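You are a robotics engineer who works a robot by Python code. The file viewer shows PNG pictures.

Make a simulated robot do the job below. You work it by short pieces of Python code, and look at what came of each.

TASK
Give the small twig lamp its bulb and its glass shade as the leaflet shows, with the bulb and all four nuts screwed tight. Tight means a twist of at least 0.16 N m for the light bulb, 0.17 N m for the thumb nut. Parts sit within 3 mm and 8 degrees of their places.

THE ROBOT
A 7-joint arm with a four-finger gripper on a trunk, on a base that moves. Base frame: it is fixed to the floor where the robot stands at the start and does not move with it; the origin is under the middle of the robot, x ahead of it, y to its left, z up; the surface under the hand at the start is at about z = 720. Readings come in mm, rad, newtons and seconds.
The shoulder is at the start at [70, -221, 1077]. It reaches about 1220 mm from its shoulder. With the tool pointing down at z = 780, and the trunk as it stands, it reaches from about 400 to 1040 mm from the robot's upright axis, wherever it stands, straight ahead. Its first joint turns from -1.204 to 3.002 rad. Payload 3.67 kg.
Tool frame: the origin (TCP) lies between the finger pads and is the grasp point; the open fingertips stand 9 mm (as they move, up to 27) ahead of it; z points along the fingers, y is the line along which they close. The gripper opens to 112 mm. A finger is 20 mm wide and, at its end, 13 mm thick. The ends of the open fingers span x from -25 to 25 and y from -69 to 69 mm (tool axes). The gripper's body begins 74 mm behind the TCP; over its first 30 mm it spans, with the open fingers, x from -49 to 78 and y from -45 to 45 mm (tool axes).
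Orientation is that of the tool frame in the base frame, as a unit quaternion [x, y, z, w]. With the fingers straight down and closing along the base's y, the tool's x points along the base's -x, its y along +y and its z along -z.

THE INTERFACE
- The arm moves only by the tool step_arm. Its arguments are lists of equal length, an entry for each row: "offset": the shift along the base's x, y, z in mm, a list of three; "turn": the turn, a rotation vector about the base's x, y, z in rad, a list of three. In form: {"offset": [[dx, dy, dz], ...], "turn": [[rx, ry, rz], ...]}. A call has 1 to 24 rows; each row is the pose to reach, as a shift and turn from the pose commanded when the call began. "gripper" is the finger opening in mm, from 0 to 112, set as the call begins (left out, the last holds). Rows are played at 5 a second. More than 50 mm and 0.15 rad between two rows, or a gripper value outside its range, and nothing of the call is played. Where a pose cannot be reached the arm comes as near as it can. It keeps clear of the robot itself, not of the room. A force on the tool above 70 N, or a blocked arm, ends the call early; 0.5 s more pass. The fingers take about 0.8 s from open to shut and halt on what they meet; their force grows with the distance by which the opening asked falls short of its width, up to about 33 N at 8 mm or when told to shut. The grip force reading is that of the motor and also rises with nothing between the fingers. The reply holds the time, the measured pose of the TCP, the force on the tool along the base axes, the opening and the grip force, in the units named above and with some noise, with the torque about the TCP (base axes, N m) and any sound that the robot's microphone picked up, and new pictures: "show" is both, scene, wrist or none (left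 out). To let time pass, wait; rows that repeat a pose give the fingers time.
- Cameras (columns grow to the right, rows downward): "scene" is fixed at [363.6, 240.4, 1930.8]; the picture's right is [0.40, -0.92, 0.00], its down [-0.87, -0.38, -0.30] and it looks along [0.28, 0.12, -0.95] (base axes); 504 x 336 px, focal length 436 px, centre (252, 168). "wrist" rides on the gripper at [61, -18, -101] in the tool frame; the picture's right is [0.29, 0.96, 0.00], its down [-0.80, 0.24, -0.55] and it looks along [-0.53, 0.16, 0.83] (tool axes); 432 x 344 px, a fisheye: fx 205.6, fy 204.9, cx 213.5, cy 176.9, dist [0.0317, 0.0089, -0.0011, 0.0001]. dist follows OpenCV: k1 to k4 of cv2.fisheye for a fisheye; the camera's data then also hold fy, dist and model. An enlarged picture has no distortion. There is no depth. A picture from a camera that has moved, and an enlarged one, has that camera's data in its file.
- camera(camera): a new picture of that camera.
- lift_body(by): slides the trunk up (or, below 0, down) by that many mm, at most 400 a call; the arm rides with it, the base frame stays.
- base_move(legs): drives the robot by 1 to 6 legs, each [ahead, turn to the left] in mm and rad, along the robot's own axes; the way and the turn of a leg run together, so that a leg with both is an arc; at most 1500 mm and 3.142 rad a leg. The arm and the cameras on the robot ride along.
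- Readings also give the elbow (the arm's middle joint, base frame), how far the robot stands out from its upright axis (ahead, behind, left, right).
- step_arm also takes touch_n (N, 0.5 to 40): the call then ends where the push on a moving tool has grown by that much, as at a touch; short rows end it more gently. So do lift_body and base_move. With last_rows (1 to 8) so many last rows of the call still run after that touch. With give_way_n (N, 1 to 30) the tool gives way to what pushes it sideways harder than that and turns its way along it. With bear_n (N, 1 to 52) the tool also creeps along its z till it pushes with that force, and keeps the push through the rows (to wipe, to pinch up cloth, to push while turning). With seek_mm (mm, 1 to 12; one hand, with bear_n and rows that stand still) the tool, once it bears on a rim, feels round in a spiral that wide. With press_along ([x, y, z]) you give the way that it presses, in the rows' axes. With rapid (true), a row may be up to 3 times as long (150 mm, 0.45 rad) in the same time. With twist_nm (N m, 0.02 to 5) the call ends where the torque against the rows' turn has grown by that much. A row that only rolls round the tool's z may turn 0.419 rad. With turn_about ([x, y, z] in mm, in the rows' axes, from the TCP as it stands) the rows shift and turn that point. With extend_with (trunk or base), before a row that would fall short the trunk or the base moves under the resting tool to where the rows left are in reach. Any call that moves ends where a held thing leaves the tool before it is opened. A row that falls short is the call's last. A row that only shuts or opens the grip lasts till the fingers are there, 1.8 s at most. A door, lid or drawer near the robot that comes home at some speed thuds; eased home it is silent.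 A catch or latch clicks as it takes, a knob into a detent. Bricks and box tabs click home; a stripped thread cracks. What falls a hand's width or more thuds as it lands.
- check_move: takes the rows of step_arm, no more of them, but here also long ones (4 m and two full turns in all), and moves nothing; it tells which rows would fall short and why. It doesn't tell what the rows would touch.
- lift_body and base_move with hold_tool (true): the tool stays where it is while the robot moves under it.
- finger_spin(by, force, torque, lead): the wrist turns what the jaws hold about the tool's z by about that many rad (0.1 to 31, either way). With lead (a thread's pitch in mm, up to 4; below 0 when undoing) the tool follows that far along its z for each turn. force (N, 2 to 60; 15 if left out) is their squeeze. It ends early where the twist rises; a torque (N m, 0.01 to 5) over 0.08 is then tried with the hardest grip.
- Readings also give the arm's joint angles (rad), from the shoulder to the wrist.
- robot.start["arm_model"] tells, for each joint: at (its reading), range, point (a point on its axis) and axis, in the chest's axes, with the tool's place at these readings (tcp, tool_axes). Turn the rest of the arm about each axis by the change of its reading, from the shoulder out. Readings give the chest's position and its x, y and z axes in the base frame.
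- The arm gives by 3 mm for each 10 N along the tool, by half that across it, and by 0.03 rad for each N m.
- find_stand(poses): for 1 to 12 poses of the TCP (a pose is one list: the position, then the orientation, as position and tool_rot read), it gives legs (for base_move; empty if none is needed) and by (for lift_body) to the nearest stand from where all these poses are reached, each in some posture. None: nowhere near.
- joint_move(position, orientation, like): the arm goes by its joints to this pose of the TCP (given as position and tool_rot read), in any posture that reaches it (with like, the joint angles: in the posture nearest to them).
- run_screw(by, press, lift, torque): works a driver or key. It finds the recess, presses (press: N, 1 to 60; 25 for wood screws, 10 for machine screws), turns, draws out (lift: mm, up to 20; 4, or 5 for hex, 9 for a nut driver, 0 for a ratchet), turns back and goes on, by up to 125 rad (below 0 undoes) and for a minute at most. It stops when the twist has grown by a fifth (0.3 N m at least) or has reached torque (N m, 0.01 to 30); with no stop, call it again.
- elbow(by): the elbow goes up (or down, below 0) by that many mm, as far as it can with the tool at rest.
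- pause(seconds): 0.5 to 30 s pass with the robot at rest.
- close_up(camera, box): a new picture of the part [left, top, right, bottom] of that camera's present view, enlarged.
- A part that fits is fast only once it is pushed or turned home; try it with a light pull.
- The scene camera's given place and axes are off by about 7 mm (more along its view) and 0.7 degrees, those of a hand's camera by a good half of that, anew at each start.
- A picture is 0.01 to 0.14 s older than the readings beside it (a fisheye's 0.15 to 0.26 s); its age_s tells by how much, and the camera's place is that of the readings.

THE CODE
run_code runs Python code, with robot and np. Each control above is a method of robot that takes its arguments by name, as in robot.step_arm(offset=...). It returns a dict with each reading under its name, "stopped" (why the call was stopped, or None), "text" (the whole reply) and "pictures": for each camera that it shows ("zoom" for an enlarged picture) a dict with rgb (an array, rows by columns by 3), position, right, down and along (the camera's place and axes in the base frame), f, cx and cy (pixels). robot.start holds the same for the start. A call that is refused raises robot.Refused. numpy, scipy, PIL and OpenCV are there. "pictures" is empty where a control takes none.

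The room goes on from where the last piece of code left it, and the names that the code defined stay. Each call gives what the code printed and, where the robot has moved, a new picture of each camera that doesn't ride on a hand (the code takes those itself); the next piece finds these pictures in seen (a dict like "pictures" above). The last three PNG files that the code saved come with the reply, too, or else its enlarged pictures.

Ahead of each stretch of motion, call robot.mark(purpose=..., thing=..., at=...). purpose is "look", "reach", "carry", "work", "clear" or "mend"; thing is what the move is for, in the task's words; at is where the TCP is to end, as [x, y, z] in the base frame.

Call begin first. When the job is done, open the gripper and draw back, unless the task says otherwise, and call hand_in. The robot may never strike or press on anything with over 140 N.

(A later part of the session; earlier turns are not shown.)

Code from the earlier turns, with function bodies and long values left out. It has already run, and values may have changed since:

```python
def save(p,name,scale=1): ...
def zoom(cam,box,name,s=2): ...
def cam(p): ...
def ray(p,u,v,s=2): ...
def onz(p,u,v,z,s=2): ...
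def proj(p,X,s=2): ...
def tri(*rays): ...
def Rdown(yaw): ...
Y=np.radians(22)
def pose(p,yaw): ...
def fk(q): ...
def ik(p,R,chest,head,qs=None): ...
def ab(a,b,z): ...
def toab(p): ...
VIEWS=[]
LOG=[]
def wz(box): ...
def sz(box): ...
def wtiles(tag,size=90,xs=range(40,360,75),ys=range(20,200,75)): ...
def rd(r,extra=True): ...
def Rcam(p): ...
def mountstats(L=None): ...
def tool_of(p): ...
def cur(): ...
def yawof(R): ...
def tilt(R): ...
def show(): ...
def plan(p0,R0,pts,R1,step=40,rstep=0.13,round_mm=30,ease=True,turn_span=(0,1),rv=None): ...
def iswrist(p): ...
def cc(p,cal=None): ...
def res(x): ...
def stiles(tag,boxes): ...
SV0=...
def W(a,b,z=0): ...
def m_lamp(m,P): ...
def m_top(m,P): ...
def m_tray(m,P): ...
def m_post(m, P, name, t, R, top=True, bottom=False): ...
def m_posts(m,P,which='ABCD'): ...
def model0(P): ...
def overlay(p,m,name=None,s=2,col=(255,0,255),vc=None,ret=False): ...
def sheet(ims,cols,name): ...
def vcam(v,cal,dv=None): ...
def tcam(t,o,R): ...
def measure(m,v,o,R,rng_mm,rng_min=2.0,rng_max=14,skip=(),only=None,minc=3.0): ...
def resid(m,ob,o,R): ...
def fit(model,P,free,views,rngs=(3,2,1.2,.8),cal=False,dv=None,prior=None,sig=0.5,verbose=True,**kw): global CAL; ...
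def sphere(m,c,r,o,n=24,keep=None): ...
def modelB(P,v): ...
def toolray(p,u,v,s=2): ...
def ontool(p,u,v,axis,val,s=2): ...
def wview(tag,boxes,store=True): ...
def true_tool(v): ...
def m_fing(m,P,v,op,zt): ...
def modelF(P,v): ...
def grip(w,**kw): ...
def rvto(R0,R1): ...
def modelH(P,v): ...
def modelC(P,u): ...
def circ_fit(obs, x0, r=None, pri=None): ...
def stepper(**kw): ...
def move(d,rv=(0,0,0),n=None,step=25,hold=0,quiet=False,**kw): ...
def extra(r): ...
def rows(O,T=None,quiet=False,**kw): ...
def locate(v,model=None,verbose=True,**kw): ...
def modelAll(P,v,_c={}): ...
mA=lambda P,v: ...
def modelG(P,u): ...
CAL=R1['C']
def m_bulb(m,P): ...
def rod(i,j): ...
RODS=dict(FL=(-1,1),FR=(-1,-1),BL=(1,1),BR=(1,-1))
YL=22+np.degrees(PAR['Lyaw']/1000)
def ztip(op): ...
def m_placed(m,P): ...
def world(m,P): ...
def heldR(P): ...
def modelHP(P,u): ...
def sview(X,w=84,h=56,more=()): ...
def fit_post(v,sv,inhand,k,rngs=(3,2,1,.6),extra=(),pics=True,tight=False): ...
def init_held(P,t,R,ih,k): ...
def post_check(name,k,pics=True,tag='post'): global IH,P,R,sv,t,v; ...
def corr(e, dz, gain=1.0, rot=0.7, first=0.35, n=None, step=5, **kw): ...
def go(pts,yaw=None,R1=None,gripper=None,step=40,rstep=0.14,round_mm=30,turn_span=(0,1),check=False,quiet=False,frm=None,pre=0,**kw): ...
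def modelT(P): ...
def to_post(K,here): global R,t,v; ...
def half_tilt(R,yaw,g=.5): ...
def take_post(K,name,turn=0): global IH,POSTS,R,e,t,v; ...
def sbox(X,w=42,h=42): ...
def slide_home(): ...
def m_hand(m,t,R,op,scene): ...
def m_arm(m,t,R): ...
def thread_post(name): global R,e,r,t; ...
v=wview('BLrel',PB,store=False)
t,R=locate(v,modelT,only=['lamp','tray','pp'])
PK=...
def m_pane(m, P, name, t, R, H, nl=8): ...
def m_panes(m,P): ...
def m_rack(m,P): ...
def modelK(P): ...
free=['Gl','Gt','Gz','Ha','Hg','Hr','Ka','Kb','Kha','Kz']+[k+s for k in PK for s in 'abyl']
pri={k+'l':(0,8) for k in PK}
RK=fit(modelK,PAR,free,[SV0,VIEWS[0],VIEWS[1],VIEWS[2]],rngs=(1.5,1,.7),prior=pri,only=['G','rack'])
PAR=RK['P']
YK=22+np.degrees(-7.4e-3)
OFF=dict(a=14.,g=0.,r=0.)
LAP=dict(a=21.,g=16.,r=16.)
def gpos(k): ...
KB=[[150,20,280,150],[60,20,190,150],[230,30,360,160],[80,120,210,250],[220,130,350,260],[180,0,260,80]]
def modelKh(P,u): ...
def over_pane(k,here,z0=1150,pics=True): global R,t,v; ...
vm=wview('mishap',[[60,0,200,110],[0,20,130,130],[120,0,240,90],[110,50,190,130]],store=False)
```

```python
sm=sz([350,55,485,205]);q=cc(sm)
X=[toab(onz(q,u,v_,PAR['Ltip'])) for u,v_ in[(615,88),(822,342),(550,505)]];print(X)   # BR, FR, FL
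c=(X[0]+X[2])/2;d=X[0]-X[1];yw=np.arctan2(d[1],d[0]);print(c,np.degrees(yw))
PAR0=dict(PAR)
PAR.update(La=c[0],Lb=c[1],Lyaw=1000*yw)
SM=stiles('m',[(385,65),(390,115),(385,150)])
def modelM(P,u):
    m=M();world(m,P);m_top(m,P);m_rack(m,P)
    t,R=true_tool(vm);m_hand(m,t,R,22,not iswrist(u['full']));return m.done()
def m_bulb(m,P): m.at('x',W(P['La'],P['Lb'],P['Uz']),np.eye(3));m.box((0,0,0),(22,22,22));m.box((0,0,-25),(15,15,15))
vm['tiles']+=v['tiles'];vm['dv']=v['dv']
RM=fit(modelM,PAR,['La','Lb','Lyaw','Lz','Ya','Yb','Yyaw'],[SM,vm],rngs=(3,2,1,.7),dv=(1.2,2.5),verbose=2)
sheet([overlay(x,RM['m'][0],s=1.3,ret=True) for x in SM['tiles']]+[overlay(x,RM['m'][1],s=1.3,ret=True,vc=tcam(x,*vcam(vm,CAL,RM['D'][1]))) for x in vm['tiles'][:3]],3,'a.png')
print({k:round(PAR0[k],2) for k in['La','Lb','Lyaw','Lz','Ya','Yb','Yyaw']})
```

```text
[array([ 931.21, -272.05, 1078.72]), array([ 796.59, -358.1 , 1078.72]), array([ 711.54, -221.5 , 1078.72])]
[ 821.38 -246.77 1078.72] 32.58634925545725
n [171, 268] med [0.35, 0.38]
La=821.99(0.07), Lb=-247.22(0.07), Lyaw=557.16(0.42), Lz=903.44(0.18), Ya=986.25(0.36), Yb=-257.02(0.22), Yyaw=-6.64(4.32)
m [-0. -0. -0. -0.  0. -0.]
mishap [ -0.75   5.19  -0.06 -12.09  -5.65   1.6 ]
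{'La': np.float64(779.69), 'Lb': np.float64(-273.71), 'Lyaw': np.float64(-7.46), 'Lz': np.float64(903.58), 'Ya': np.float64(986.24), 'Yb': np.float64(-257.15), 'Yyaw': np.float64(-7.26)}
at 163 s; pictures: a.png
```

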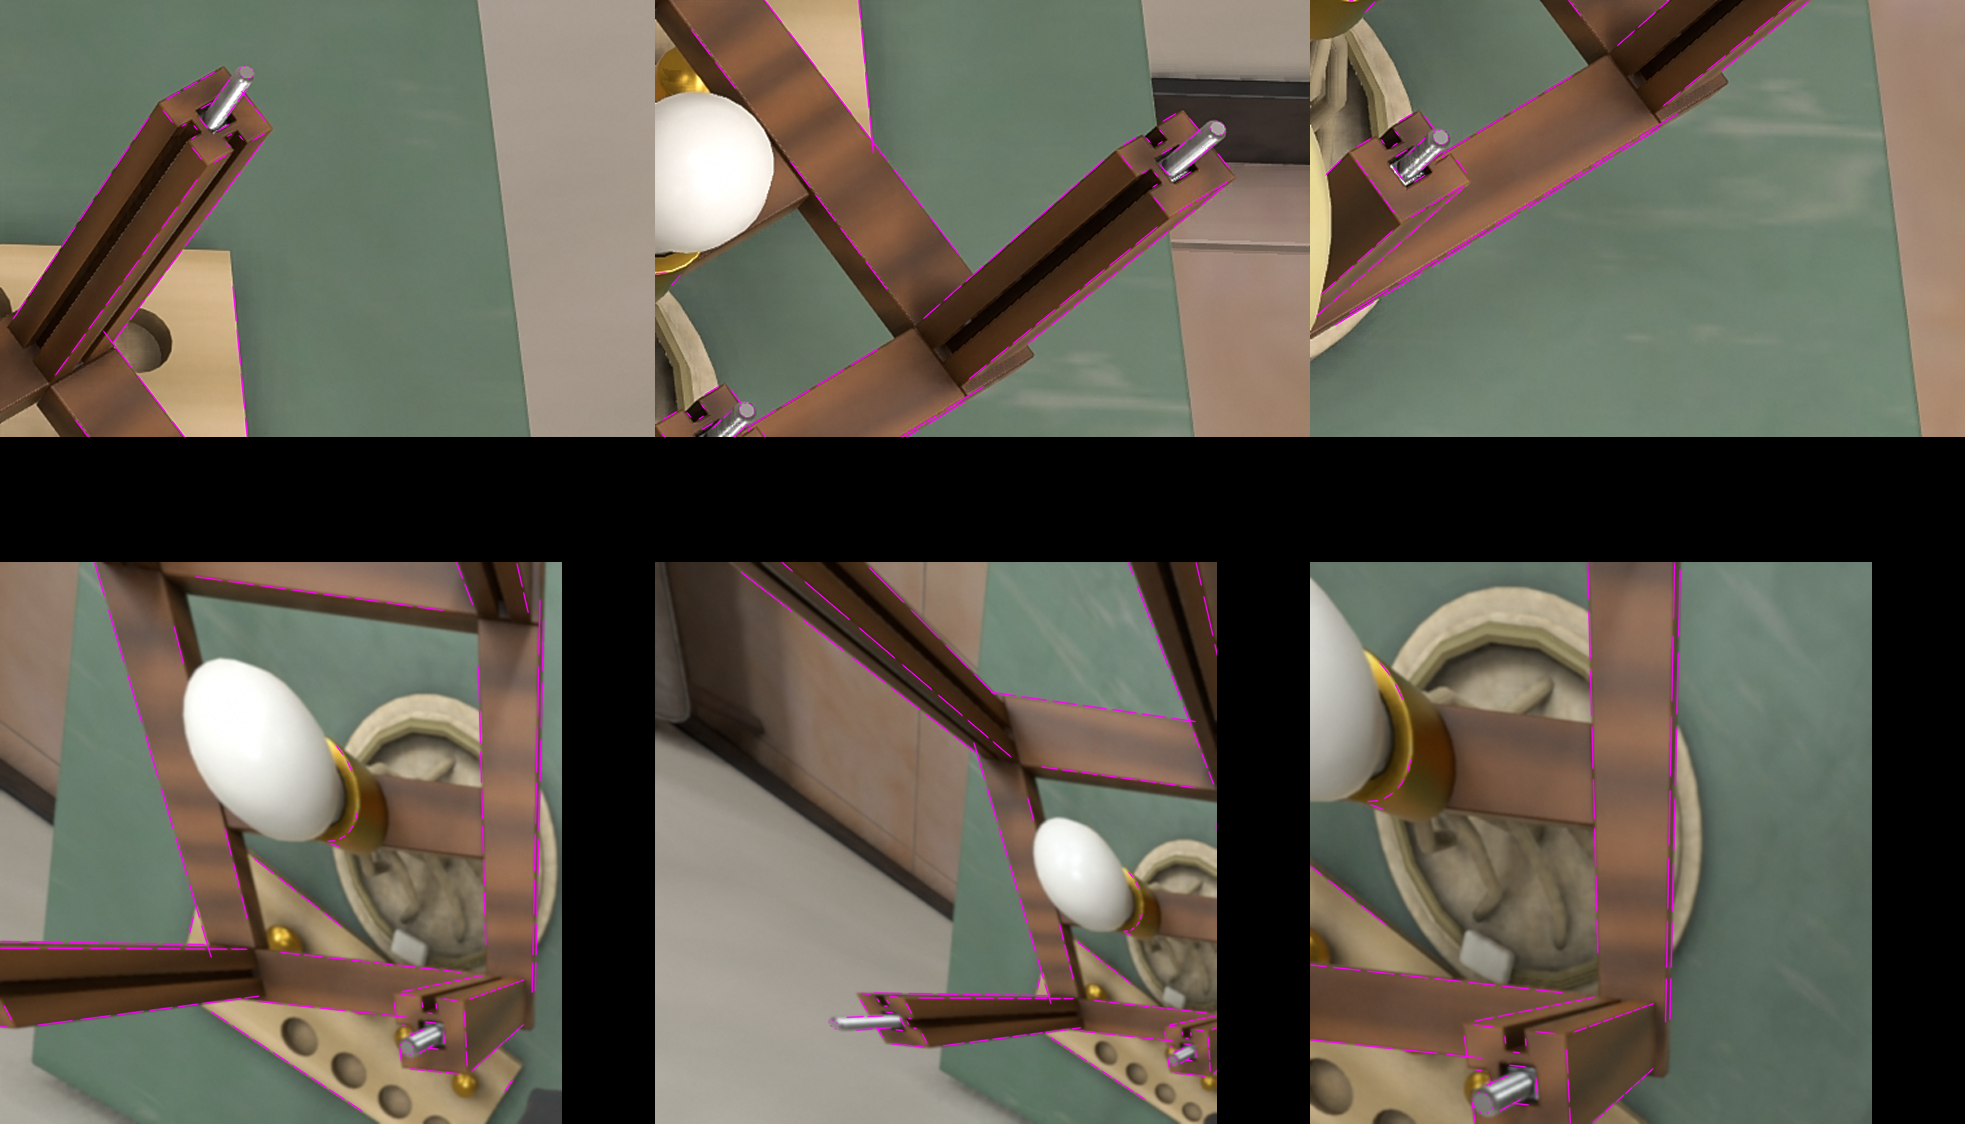

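```python
for k in['La','Lb','Lyaw']: PAR[k]=RM['P'][k]
LC=W(PAR['La'],PAR['Lb'],0)
def barpose(a,b,yw):
    th=Y+yw/1000;ex=Rz(th)@[1,0,0];R=Rdown(th-np.pi/2).as_matrix()@Rv([-np.radians(20),0,0])
    return W(a,b,PAR['Lz']-7.5)-82*ex-12*R[:,2]-10*R[:,0],R
gp,gR=barpose(PAR['La'],PAR['Lb'],PAR['Lyaw']);ep,eR=barpose(PAR0['La'],PAR0['Lb'],PAR0['Lyaw'])
print(toab(gp),toab(gR[:,2]),toab(ep),toab(eR[:,2]))
pre=gp-gR[:,2]*265;hov=gp-gR[:,2]*50;print(toab(pre),toab(hov))
p0,R0=cur()
O,T=plan(p0,R0,[W(760,-190,1175),pre,hov],gR,40,.14,50,True,(0.03,.6))
print(len(O))
for o in O[::2]: print(toab(p0+o).round())
O2=np.r_[O[::2],[gp-p0,ep-p0]];T2=np.r_[T[::2],[rvto(R0,gR),rvto(R0,eR)]]
print(robot.check_move(offset=O2.tolist(),turn=T2.tolist())['text'])
```

```text
[ 754.2  -301.23  907.36] [ 0.29  0.18 -0.94] [ 693.51 -283.07  907.36] [ 0.34 -0.   -0.94]
[ 677.27 -349.16 1156.37] [ 739.68 -310.28  954.34]
19
[ 829.  -86. 1141.]
[ 798. -133. 1157.]
[ 767. -181. 1169.]
[ 739. -231. 1170.]
[ 712. -283. 1164.]
[ 688. -333. 1150.]
[ 696. -337. 1096.]
[ 713. -327. 1041.]
[ 730. -316.  986.]
[ 740. -310.  954.]
every row is in reach
at 163 s; pictures: scene
```

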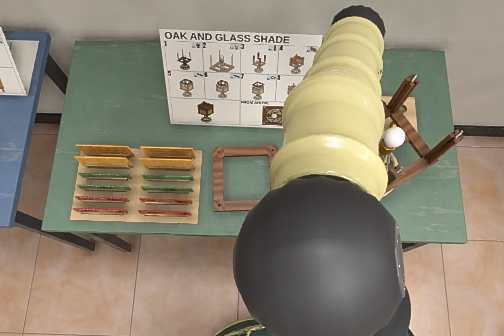

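```python
robot.mark(purpose='mend',thing='lamp',at=gp.tolist())
r=rows(np.r_[O,O[-1:]],np.r_[T,T[-1:]],gripper=58);print(r['joint angles'],r['elbow'])
def modelTh(P,u):
    m=M();world(m,P);t,R=true_tool(u);m_hand(m,t,R,LOG[-1][0]['opening'],False);return m.done()
v=wview('bar1',KB,store=False);t,R=locate(v,modelTh);print('grasp in tool',R.T@(gp-t),1000*rvto(R,gR))
save(v['full'],'a.png',2);zoom('scene',[350,90,500,240],'b.png')
```

```text
stop: None | t 167.8 pos [801.7, -9.9, 951.6] F [-0.4, -0.9, -0.2] T [-0.03, 0.0, 0.05] open 57.8 grip 0.1
tcp [802.64  -8.8  951.92] ab [ 740.9  -308.83  951.92] yaw -36.03 tilt [11.41 15.77]
[2.574, 0.232, -0.757, 2.313, 1.485, -0.517, -0.808] [605.8, 39.7, 1602.3]
n 60 med 0.27 dv [-0.25 -0.97 -0.45  1.49  2.46  1.82] | true [ 740.19 -309.3   951.28] yaw -35.93 tilt [11.25 15.87]
grasp in tool [-0.77  0.28 46.8 ] [-0.05 -4.65 -2.6 ]
at 168 s; pictures: scene, a.png, b.png
```

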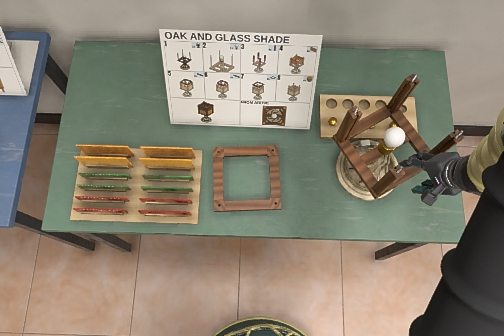

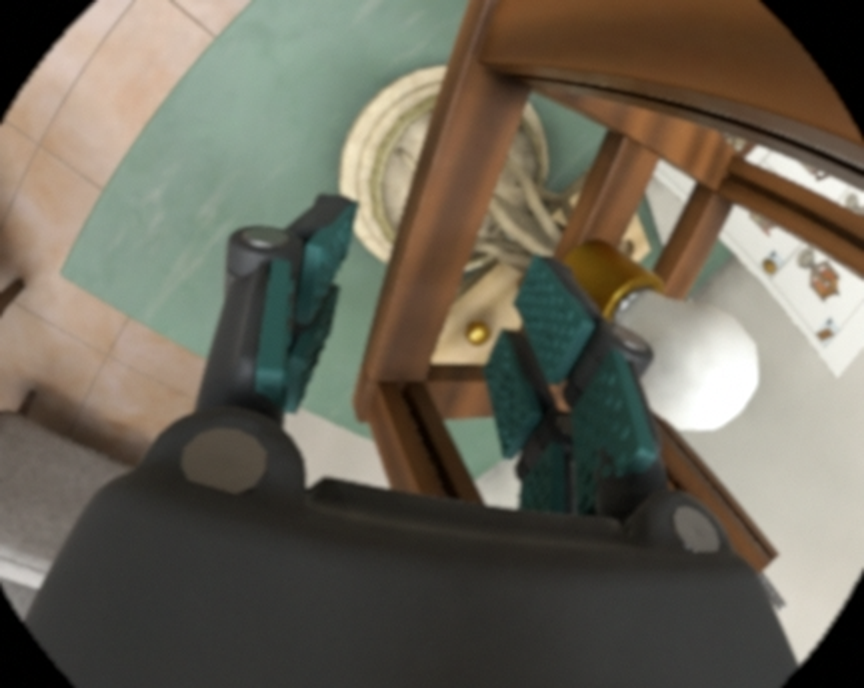

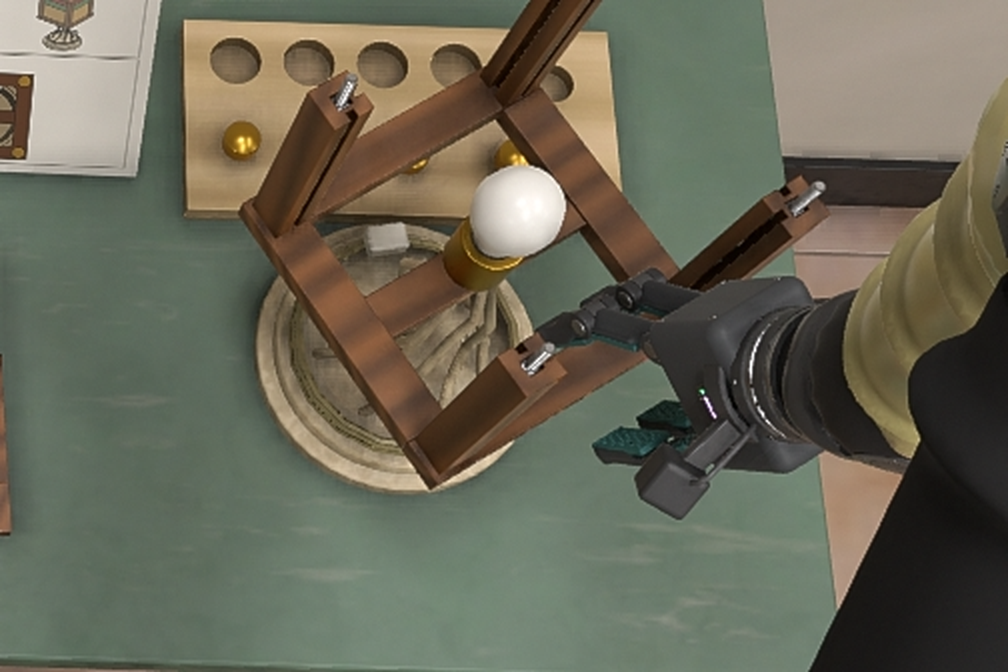

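```python
r=move(gp-t,n=4,hold=1,touch_n=4,gripper=46)
assert r['stopped'] is None
v=wview('bar2',KB,store=False);t,R=locate(v,modelTh);print('grasp in tool',R.T@(gp-t))
r=move([0,0,0],n=1,hold=2,gripper=20)
save(robot.camera(camera='wrist')['pictures']['wrist'],'a.png',2)
```

```text
stop: None | t 170.2 pos [813.4, 4.3, 909.6] F [-0.2, 0.8, 0.3] T [-0.01, -0.02, 0.02] open 45.8 grip 0.0
tcp [812.5    4.97 908.9 ] ab [ 755.2  -299.76  908.9 ] yaw -36.12 tilt [11.34 15.87]
n 43 med 0.42 dv [ 0.54 -1.13  0.09  1.04  1.73  3.02] | true [ 755.24 -300.64  908.85] yaw -35.95 tilt [11.2  15.96]
grasp in tool [ 0.04 -1.64  1.  ]
stop: None | t 171.1 pos [811.7, 2.7, 908.5] F [-1.7, -2.7, -0.7] T [-0.25, -0.14, 0.07] open 31.0 grip 32.4
['mean force: [-1.94, -2.53, -0.48]']
tcp [811.85   3.88 908.14] ab [ 754.19 -300.52  908.14] yaw -36.12 tilt [11.19 15.57]
at 171 s; pictures: scene, a.png
```

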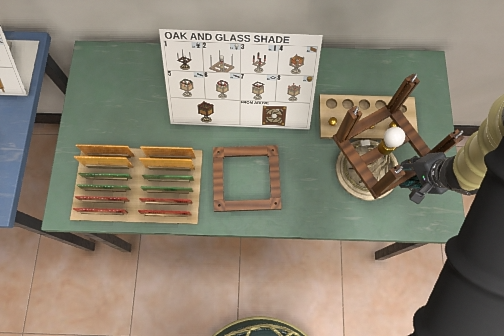

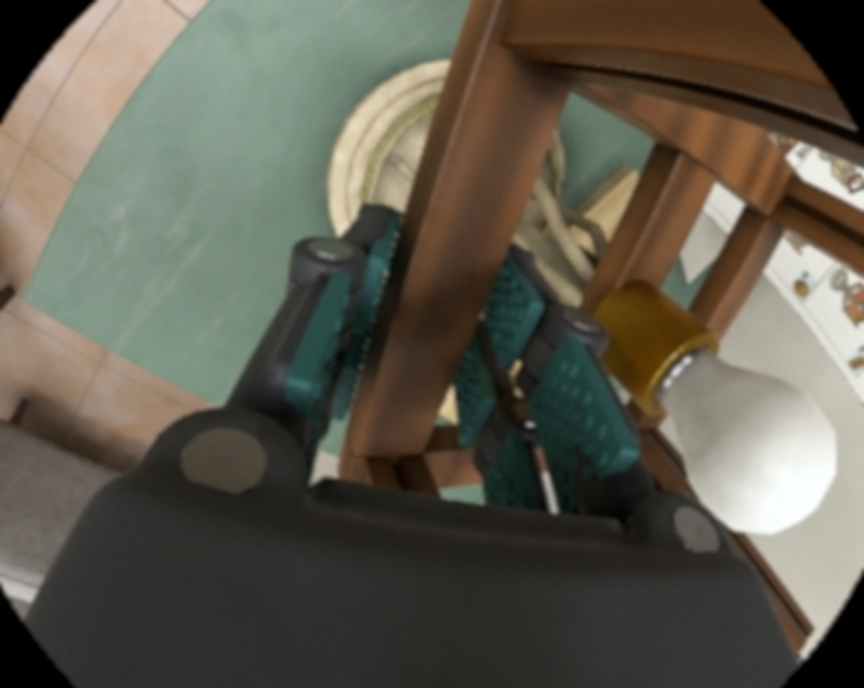

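```python
r=move([-0.7,-0.9,6],n=3,hold=2)
SM=stiles('m',[(335,90),(385,65),(335,145)])
def m_lampT(m,P): pass
sheet([overlay(x,modelT(PAR),s=1.3,ret=True) for x in SM['tiles']],2,'a.png')
```

```text
stop: None | t 172.2 pos [811.7, 3.1, 908.8] F [-2.3, -2.5, -13.0] T [-0.15, 0.01, 0.02] open 31.0 grip 32.9
['mean force: [-0.53, -3.18, -14.03]']
tcp [811.19   3.58 908.88] ab [ 753.46 -300.56  908.88] yaw -36.13 tilt [11.1  15.39]
at 172 s; pictures: scene, a.png
```

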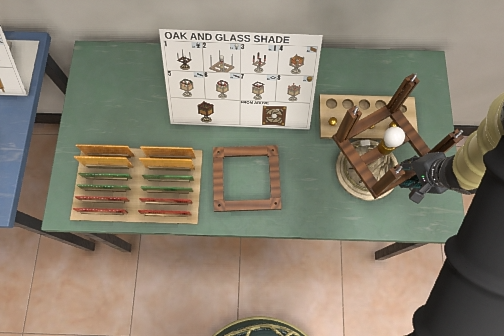

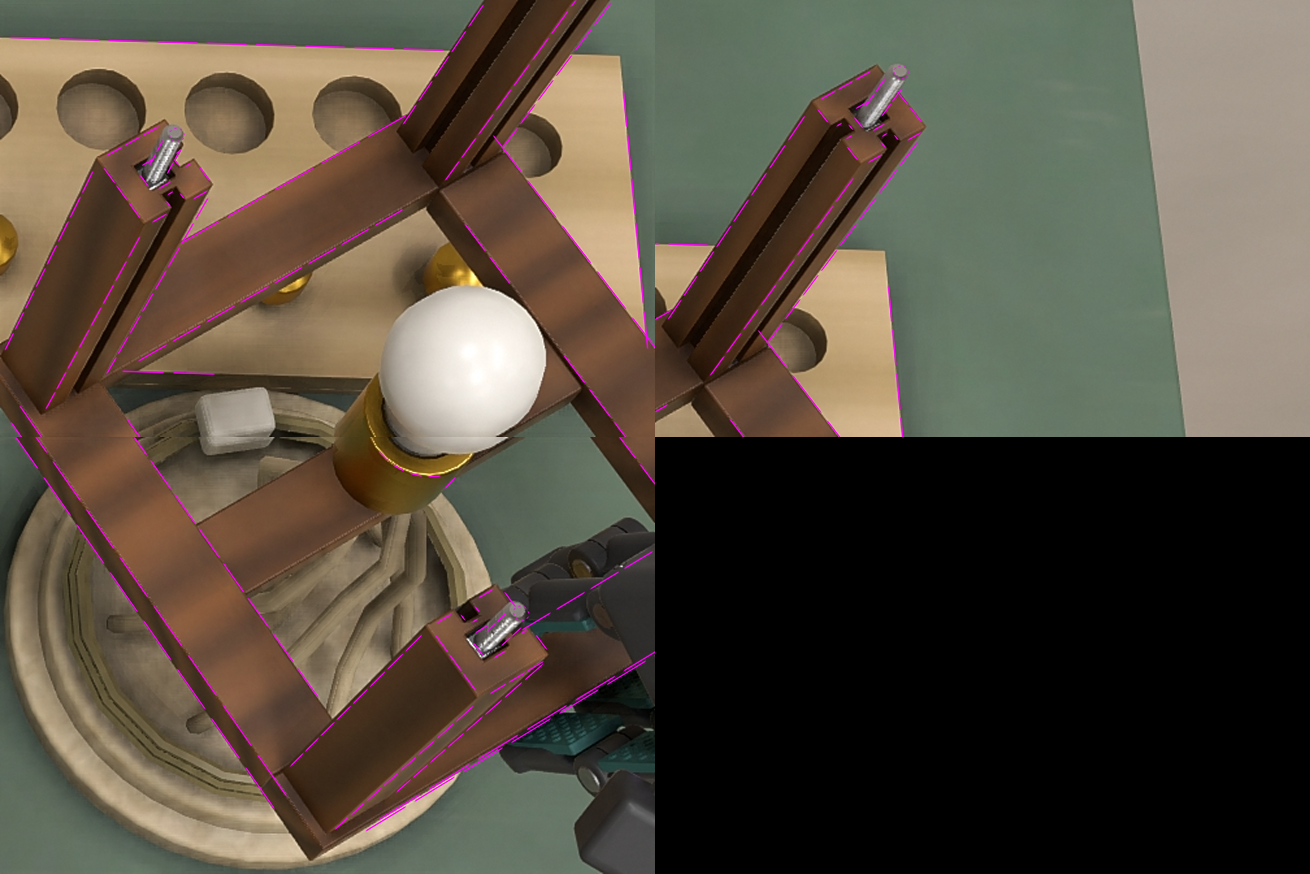

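```python
A0=np.array([PAR['La'],PAR['Lb'],PAR['Lyaw']]);A1=np.array([PAR0['La'],PAR0['Lb'],PAR0['Lyaw']])
def dragrows(A,B,n,dz=0):
    pa,Ra=barpose(*A);O=[];T=[]
    for f in np.r_[np.arange(1,n+1)/n,1]:
        pb,Rb=barpose(*(A+f*(B-A)));O.append(pb-pa+[0,0,dz*min(1,f*3)]);T.append(rvto(Ra,Rb))
    return O,T
r=rows(*dragrows(A0,A0+.35*(A1-A0),8,1.5),touch_n=25)
SM=stiles('m',[(335,90),(385,65),(335,145)])
Q=dict(PAR);Q['La'],Q['Lb'],Q['Lyaw']=A0+.35*(A1-A0)
sheet([overlay(x,modelT(Q),s=1.3,ret=True) for x in SM['tiles']],2,'a.png')
```

```text
stop: None | t 174.2 pos [792.2, 3.0, 909.6] F [3.7, 6.1, -16.4] T [-0.39, -0.37, 0.81] open 31.0 grip 32.9
tcp [790.95   4.04 910.11] ab [ 734.87 -292.55  910.11] yaw -45.43 tilt [13.64 13.18]
at 174 s; pictures: scene, a.png
```

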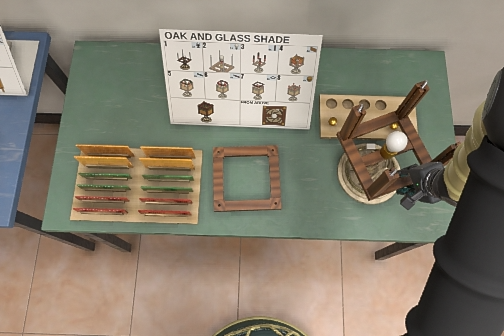

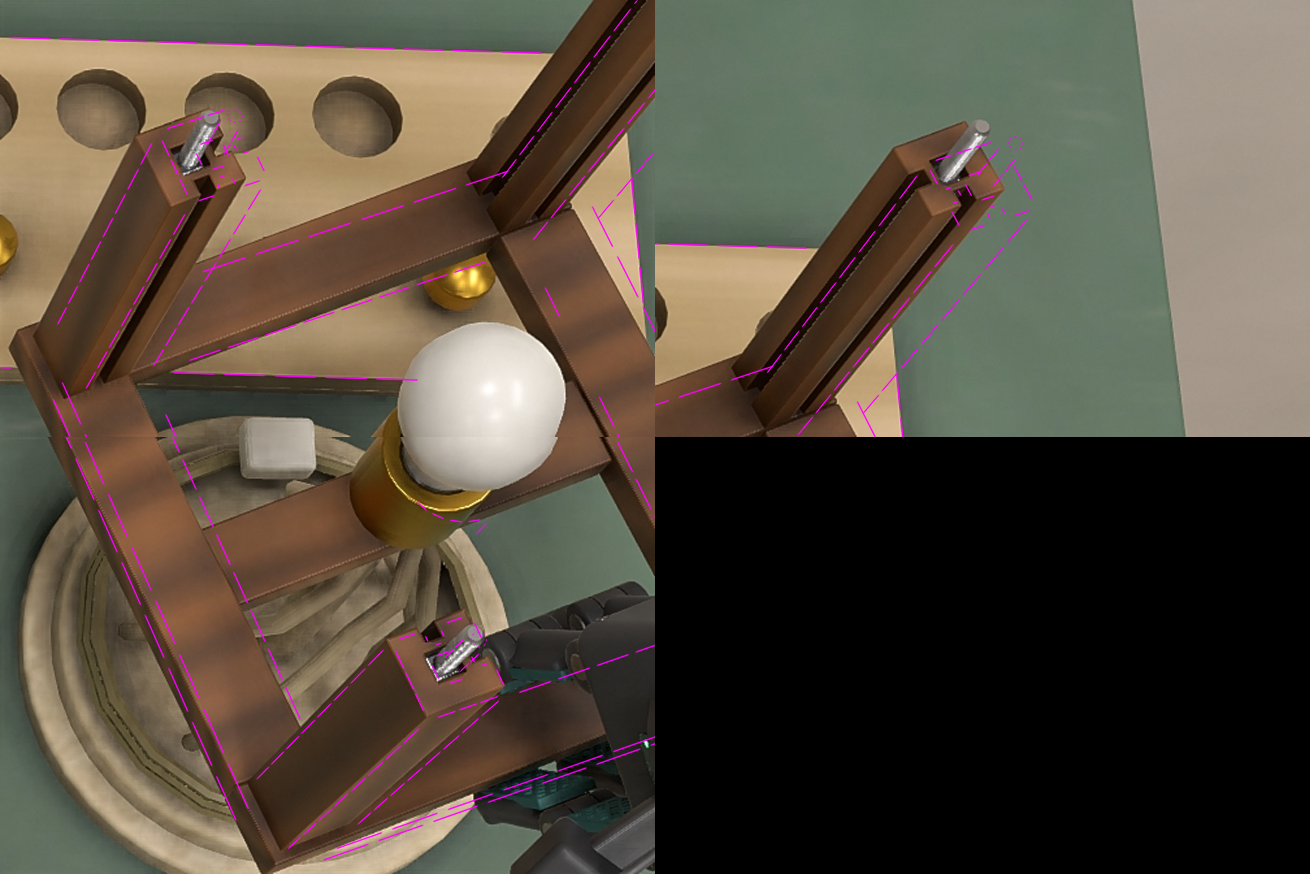

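```python
Am=A0+.35*(A1-A0);Ae=A1+np.array([-1.0,-3.5,-40])
r=rows(*dragrows(Am,Ae,16,0),touch_n=25)
assert r['stopped'] is None
pa,Ra=barpose(*Ae);pb,Rb=barpose(*A1)
r=move(pb-pa+[0,0,-7],rvto(Ra,Rb)*.7,n=3,hold=2)
SM=stiles('m',[(345,95),(390,95),(345,155)])
Q=dict(PAR);Q['La'],Q['Lb'],Q['Lyaw']=A1
sheet([overlay(x,modelT(Q),s=1.3,ret=True) for x in SM['tiles']],2,'a.png')
```

```text
stop: stopped in row 17: the force on the tool changed by as much as was asked; the commanded pose now lies on the row's line, as far along as the tool got | t 178.2 pos [751.4, -1.5, 911.6] F [0.3, 2.0, -2.3] T [-0.31, 0.02, 0.08] open 31.0 grip 33.5
["stopped in row 17: the force on the tool changed by as much as was asked; the commanded pose now lies on the row's line, as far along as the tool got"]
tcp [751.85   0.31 912.36] ab [ 697.22 -281.36  912.36] yaw -68.41 tilt [17.97  6.52]
Traceback (most recent call last):
  File "code68", line 3, in <module>
    assert r['stopped'] is None
           ^^^^^^^^^^^^^^^^^^^^
AssertionError
at 178 s; pictures: scene
```

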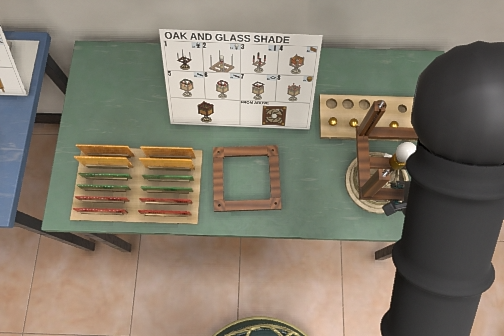

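```python
print(r['text'])
v=wview('bar3',KB,store=False);save(v['full'],'a.png',2)
SM=stiles('m',[(335,90),(335,150)])
Q=dict(PAR);Q['La'],Q['Lb'],Q['Lyaw']=A1
sheet([overlay(x,modelT(Q),s=1.5,ret=True) for x in SM['tiles']],2,'b.png')
```

```text
clock: 178.2
position: [751.4, -1.5, 911.6]
tool_rot: [0.554, 0.815, 0.137, 0.099]
ft_force: [0.3, 2.0, -2.3]
ft_torque: [-0.31, 0.02, 0.08]
opening: 31.0
grasp_force: 33.5
joint angles: [2.461, 0.127, -0.67, 2.473, 2.222, -0.489, -0.862]
elbow: [607.5, 115.8, 1575.0]
joints allow a turn about the tool's z of: [4.538, -2.618]
trunk travel left (down, up): [-643.0, 197.0]
robot x, y, heading: [91.1, 78.1, 0.709]
stands out: [510.0, 280.0, 300.0, 534.0]
chest position: [91.9, 78.9, 1195.7]
chest axes: [[0.756, 0.6546, -0.0006], [-0.6546, 0.756, 0.0004], [0.0007, 0.0001, 1.0]]
stopped in row 17: the force on the tool changed by as much as was asked; the commanded pose now lies on the row's line, as far along as the tool got
at 178 s; pictures: a.png, b.png
```

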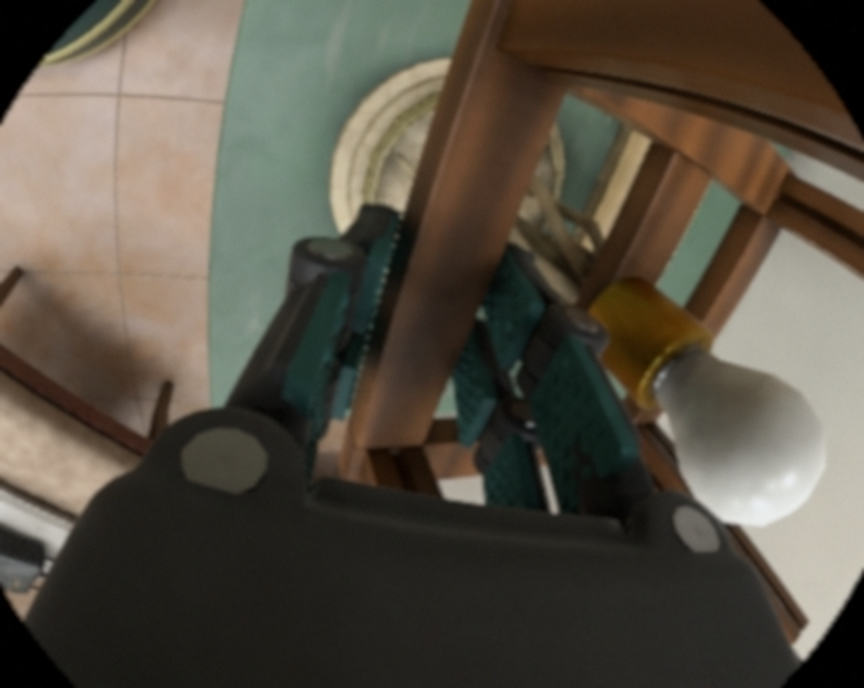

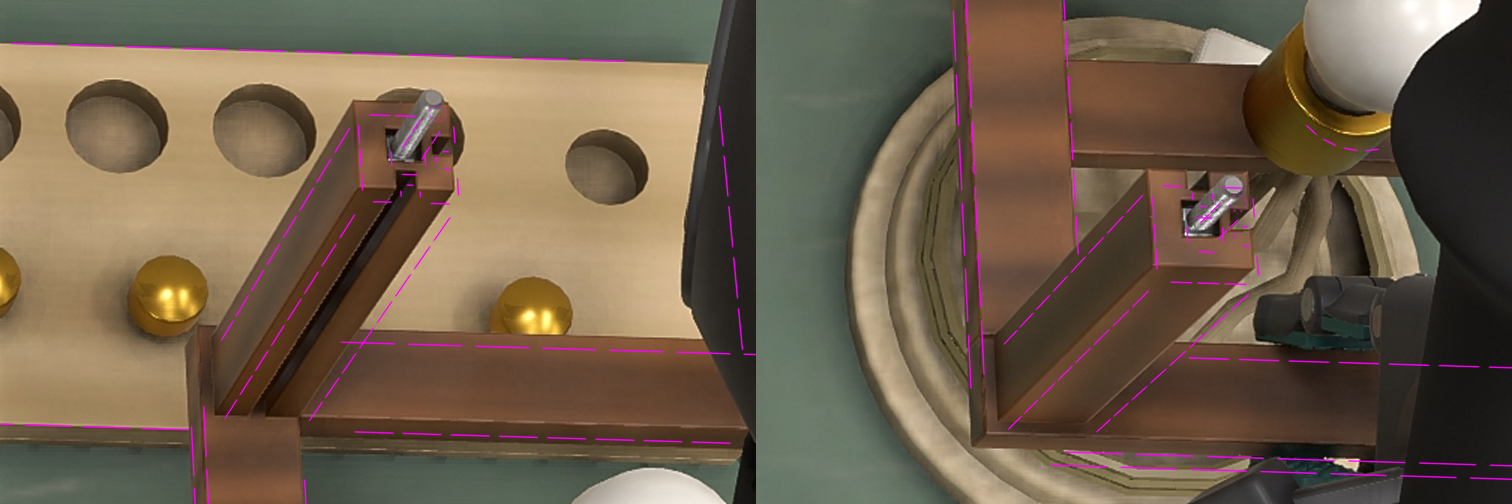

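```python
robot.mark(purpose='clear',thing='lamp',at=W(690,-60,1150).tolist())
r=grip(56);assert r['opening']>50
p0,R0=cur()
pts=[p0-R0[:,2]*235,W(650,-150,1170),W(700,-20,1150)]
go(pts,22,round_mm=45,turn_span=(.45,1),check=True)
r=go(pts,22,round_mm=45,turn_span=(.45,1))
def over_pane(k,here=None,z0=1150,pics=True,gripper=None):
    global t,R,v
    g=gpos(k);robot.mark(purpose='reach',thing='glass pane',at=g.tolist());G=toab(g)
    pts=[W(G[0],G[1]-25,G[2]+130),W(G[0],G[1],G[2]+LAP[k[0]]+14)]
    if here is not None:
        h=toab(here);pts=[W(h[0],h[1],z0),W(h[0]*.6+G[0]*.4,-90,z0)]+pts
    go(pts,YK+90,round_mm=70,step=48,turn_span=(.2 if here is not None else 0,.9),gripper=gripper,post=1)
    v=wview('k'+k,KB,store=False);t,R=locate(v,modelKh,rngs=(2.5,1.5,1,.7));print('grasp point - tcp',toab(g-t))
    if pics: sheet([overlay(x,modelKh(PAR,v),s=1.3,ret=True,vc=tcam(x,*vcam(v,CAL,v['dv']))) for x in v['tiles'][:3]]+[v['full']['rgb']],2,'a.png')
def go(pts,yaw=None,R1=None,gripper=None,step=40,rstep=0.14,round_mm=30,turn_span=(0,1),check=False,quiet=False,frm=None,post=0,**kw):
    p0,R0=cur() if frm is None else frm
    if np.ndim(pts)==1: pts=[pts]
    if R1 is None: R1=R0 if yaw is None else Rdown(np.radians(yaw)).as_matrix()
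    O,T=plan(p0,R0,pts,R1,step,rstep,round_mm,True,turn_span)
    if post and len(O)<24: O=np.r_[O,O[-1:]];T=np.r_[T,T[-1:]]
    if check:
        print(len(O),robot.check_move(offset=O[:24].tolist(),turn=T[:24].tolist())['text']);return
    assert len(O)<=24,len(O)
    r=rows(O,T,quiet=quiet,gripper=gripper,**kw);print('q',r['joint angles'],'elbow',r['elbow']);return r
assert r['stopped'] is None
over_pane('a2R',gripper=22)
SLv=stiles('lamp4',[(350,95),(390,95),(345,155),(390,150),(365,125)])
```

```text
stop: None | t 179.0 pos [750.9, -2.0, 912.1] F [-1.0, -0.7, 0.4] T [0.01, 0.01, 0.01] open 56.1 grip 0.1
['mean force: [0.53, 0.46, -0.57]']
tcp [749.73  -0.03 912.61] ab [ 695.13 -280.89  912.61] yaw -68.51 tilt [18.38  6.72]
23 would fall short: row 3, 4, 5, 6, 7, 8, 9, 10, 11, 12, 13, 14, 15, 16, 17, 18, 19, 20, 21, 22, 23 (row 3: joint 4 at its end (1 is at the shoulder); short by 22.0 mm and 0.0 rad; another posture of the arm reaches the last pose; with extend_with the robot looks for a place from which the rows are in reach)
stop: None | t 180.1 pos [738.4, -5.0, 946.4] F [0.1, -0.3, 0.3] T [0.01, -0.02, 0.02] open 56.1 grip 0.0
['out of reach, approached as far as the arm can: row 3 (row 3: joint 4 at its end (1 is at the shoulder); short by 23.0 mm and 0.0 rad)']
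tcp [738.77  -5.2  948.57] ab [ 683.03 -281.57  948.57] yaw -68.4 tilt [18.04  6.63]
q [2.578, 0.127, -0.691, 2.51, 2.149, -0.415, -0.834] elbow [572.4, 87.9, 1615.2]
Traceback (most recent call last):
  File "code70", line 27, in <module>
    over_pane('a2R',gripper=22)
    ~~~~~~~~~^^^^^^^^^^^^^^^^^^
  File "code70", line 13, in over_pane
    go(pts,YK+90,round_mm=70,step=48,turn_span=(.2 if here is not None else 0,.9),gripper=gripper,post=1)
    ~~^^^^^^^^^^^^^^^^^^^^^^^^^^^^^^^^^^^^^^^^^^^^^^^^^^^^^^^^^^^^^^^^^^^^^^^^^^^^^^^^^^^^^^^^^^^^^^^^^^^
  File "code70", line 24, in go
    assert len(O)<=24,len(O)
           ^^^^^^^^^^
AssertionError: 27
at 180 s; pictures: scene
```

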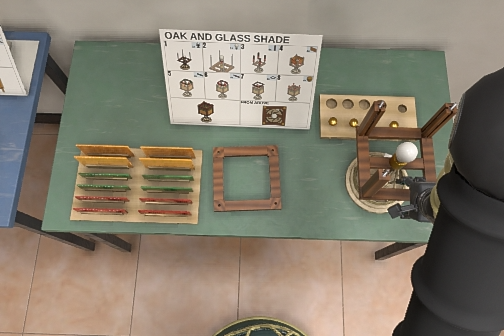

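```python
def go(pts,yaw=None,R1=None,gripper=None,step=40,rstep=0.14,round_mm=30,turn_span=(0,1),check=False,quiet=False,frm=None,post=0,**kw):
    p0,R0=cur() if frm is None else frm
    if np.ndim(pts)==1: pts=[pts]
    if R1 is None: R1=R0 if yaw is None else Rdown(np.radians(yaw)).as_matrix()
    O,T=plan(p0,R0,pts,R1,step,rstep,round_mm,True,turn_span)
    if post and len(O)<24: O=np.r_[O,O[-1:]];T=np.r_[T,T[-1:]]
    assert len(O)<=24,len(O)
    c=robot.check_move(offset=O.tolist(),turn=T.tolist())['text']
    if check:
        print(len(O),c);print([toab(p0+o).round().tolist() for o in O]);return
    assert c.startswith('every row is in reach'),c
    r=rows(O,T,quiet=quiet,gripper=gripper,**kw);print('q',r['joint angles'],'elbow',r['elbow'])
    assert 'out of reach' not in r['text'] and (r['stopped'] is None or 'touch_n' in kw)
    return r
pts=[W(690,-281,1175),W(705,-150,1175),W(730,-20,1150)]
go(pts,22,round_mm=45,turn_span=(.42,1),check=True)
print(robot.check_move(offset=[[0,0,10]],turn=[[0,0,0]])['text'])
```

```text
22 every row is in reach
[[683.0, -282.0, 961.0], [684.0, -281.0, 984.0], [685.0, -281.0, 1007.0], [686.0, -281.0, 1030.0], [686.0, -281.0, 1053.0], [687.0, -281.0, 1076.0], [688.0, -281.0, 1099.0], [688.0, -281.0, 1122.0], [689.0, -280.0, 1145.0], [691.0, -269.0, 1165.0], [694.0, -248.0, 1174.0], [696.0, -225.0, 1175.0], [699.0, -203.0, 1175.0], [702.0, -180.0, 1175.0], [705.0, -157.0, 1173.0], [708.0, -134.0, 1171.0], [712.0, -112.0, 1168.0], [717.0, -90.0, 1163.0], [721.0, -68.0, 1159.0], [725.0, -46.0, 1155.0], [728.0, -29.0, 1152.0], [730.0, -20.0, 1150.0]]
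every row is in reach
at 180 s; pictures: scene
```

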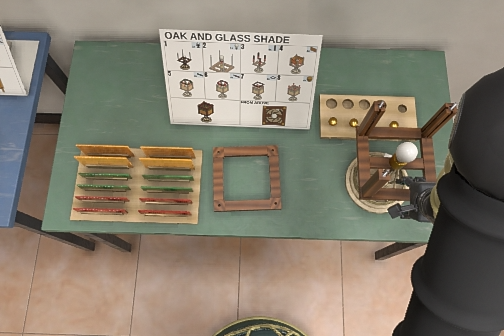

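```python
r=go(pts,22,round_mm=45,turn_span=(.42,1))
assert toab(cur()[0])[1]>-60
over_pane('a2R',gripper=22)
SLv=stiles('lamp4',[(350,95),(390,95),(345,155),(390,150),(365,125)])
```

```text
stop: None | t 185.2 pos [684.6, 254.4, 1147.2] F [-0.7, 0.0, 0.2] T [0.02, -0.03, -0.01] open 56.1 grip 0.1
tcp [ 685.46  255.43 1147.12] ab [ 731.23  -19.94 1147.12] yaw 22.08 tilt [-0.05 -0.1 ]
q [2.897, -0.248, -0.232, 2.189, 0.405, -0.808, -0.133] elbow [329.0, 152.9, 1678.3]
stop: None | t 189.1 pos [622.2, 623.0, 846.8] F [0.6, 1.0, -0.6] T [0.01, -0.02, 0.02] open 21.7 grip 0.2
tcp [623.62 623.25 845.99] ab [811.69 344.25 845.99] yaw 111.59 tilt [-0.11 -0.13]
q [2.18, -0.274, 0.278, 1.583, -0.14, -0.583, -0.735] elbow [514.6, 349.1, 1451.1]
n 96 med 0.37 dv [-1.66  0.91  0.4   0.07  1.07 -1.3 ] | true [810.47 345.79 846.44] yaw 111.52 tilt [-0.17 -0.13]
grasp point - tcp [  1.    -3.04 -35.66]
at 189 s; pictures: scene, a.png
```

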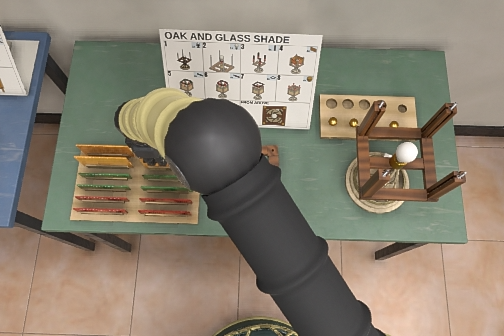

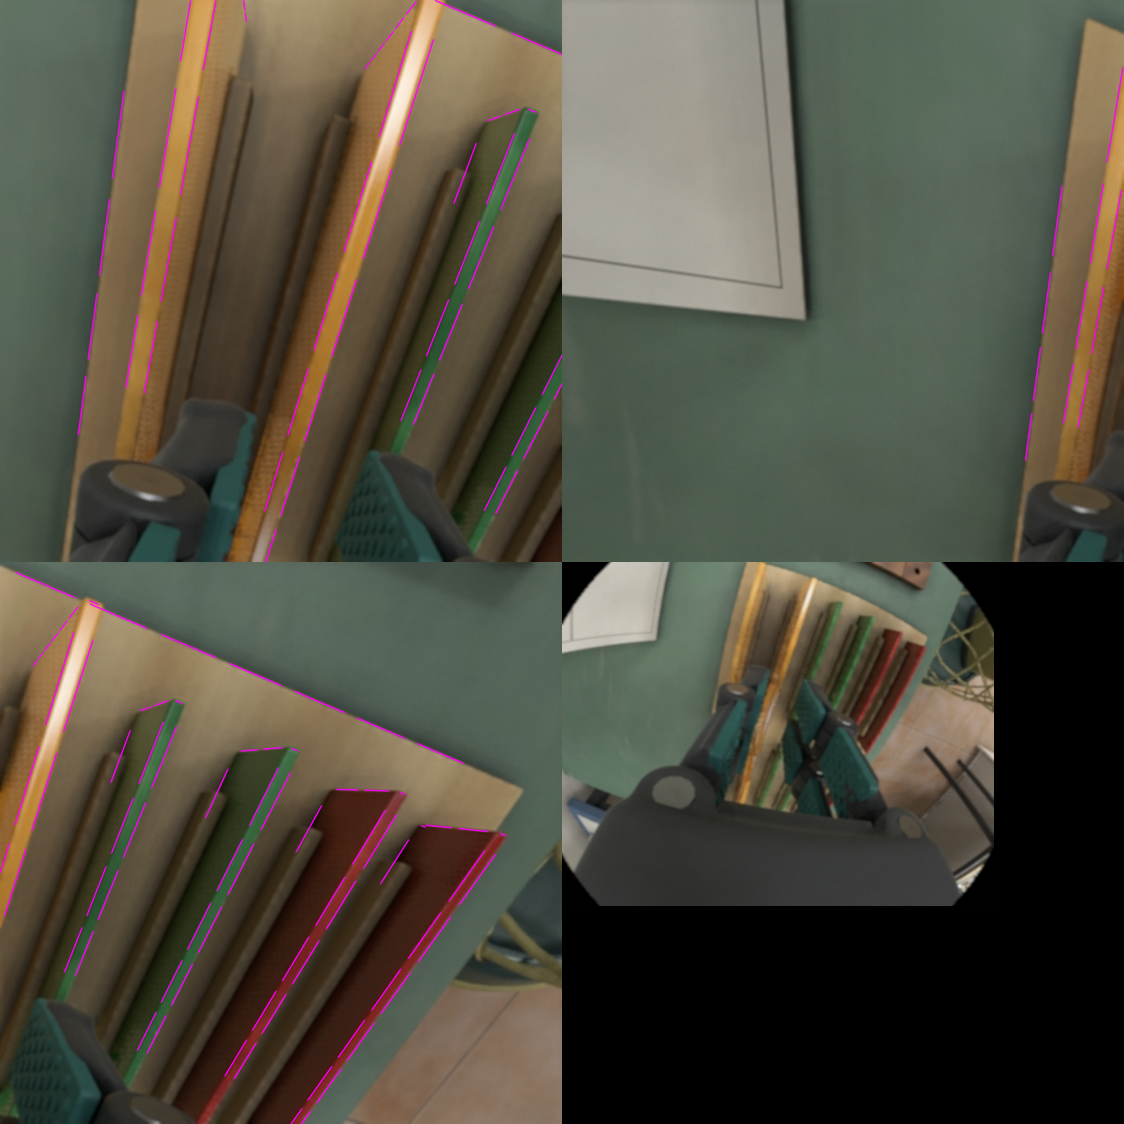

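```python
PAR.update(La=PAR0['La']+4,Lb=PAR0['Lb']+1,Lyaw=PAR0['Lyaw']+3)
for k in RODS:
    for s in('da','db','dy'): PAR[k+s]=0.
def refit_lamp(views,rngs=(1.2,.8,.6),pics=True,posts=True):
    global PAR,LC,YL
    fr=['La','Lb','Lyaw']+([k+s for k in RODS for s in('da','db','dy')] if posts else [])
    pri={k+s:(0,.5 if s!='dy' else 60) for k in RODS for s in('da','db','dy')}
    R_=fit(modelT,PAR,fr,views,rngs=rngs,prior=pri,only=['lamp','stud','tip','sock','pp']);PAR=R_['P'];LC=W(PAR['La'],PAR['Lb'],0);YL=22+np.degrees(PAR['Lyaw']/1000)
    if pics: sheet([overlay(x,R_['m'][0],s=1.5,ret=True) for x in views[0]['tiles'][:4]],2,'b.png')
refit_lamp([SLv],rngs=(3,2,1),posts=False,pics=False);refit_lamp([SLv])
```

```text
n [271] med [0.31]
La=784.11(0.04), Lb=-272.96(0.04), Lyaw=-5.29(0.38)
n [276] med [0.19]
La=784.14(0.06), Lb=-273.01(0.06), Lyaw=-6.09(0.64), FLda=-0.23(0.14), FLdb=0.16(0.13), FLdy=8.57(7.58), FRda=-0.06(0.12), FRdb=0.09(0.14), FRdy=8.66(7.58), BLda=-0.30(0.17), BLdb=0.09(0.13), BLdy=-17.47(8.29), BRda=0.37(0.14), BRdb=0.17(0.14), BRdy=20.32(8.75)
at 189 s; pictures: b.png
```

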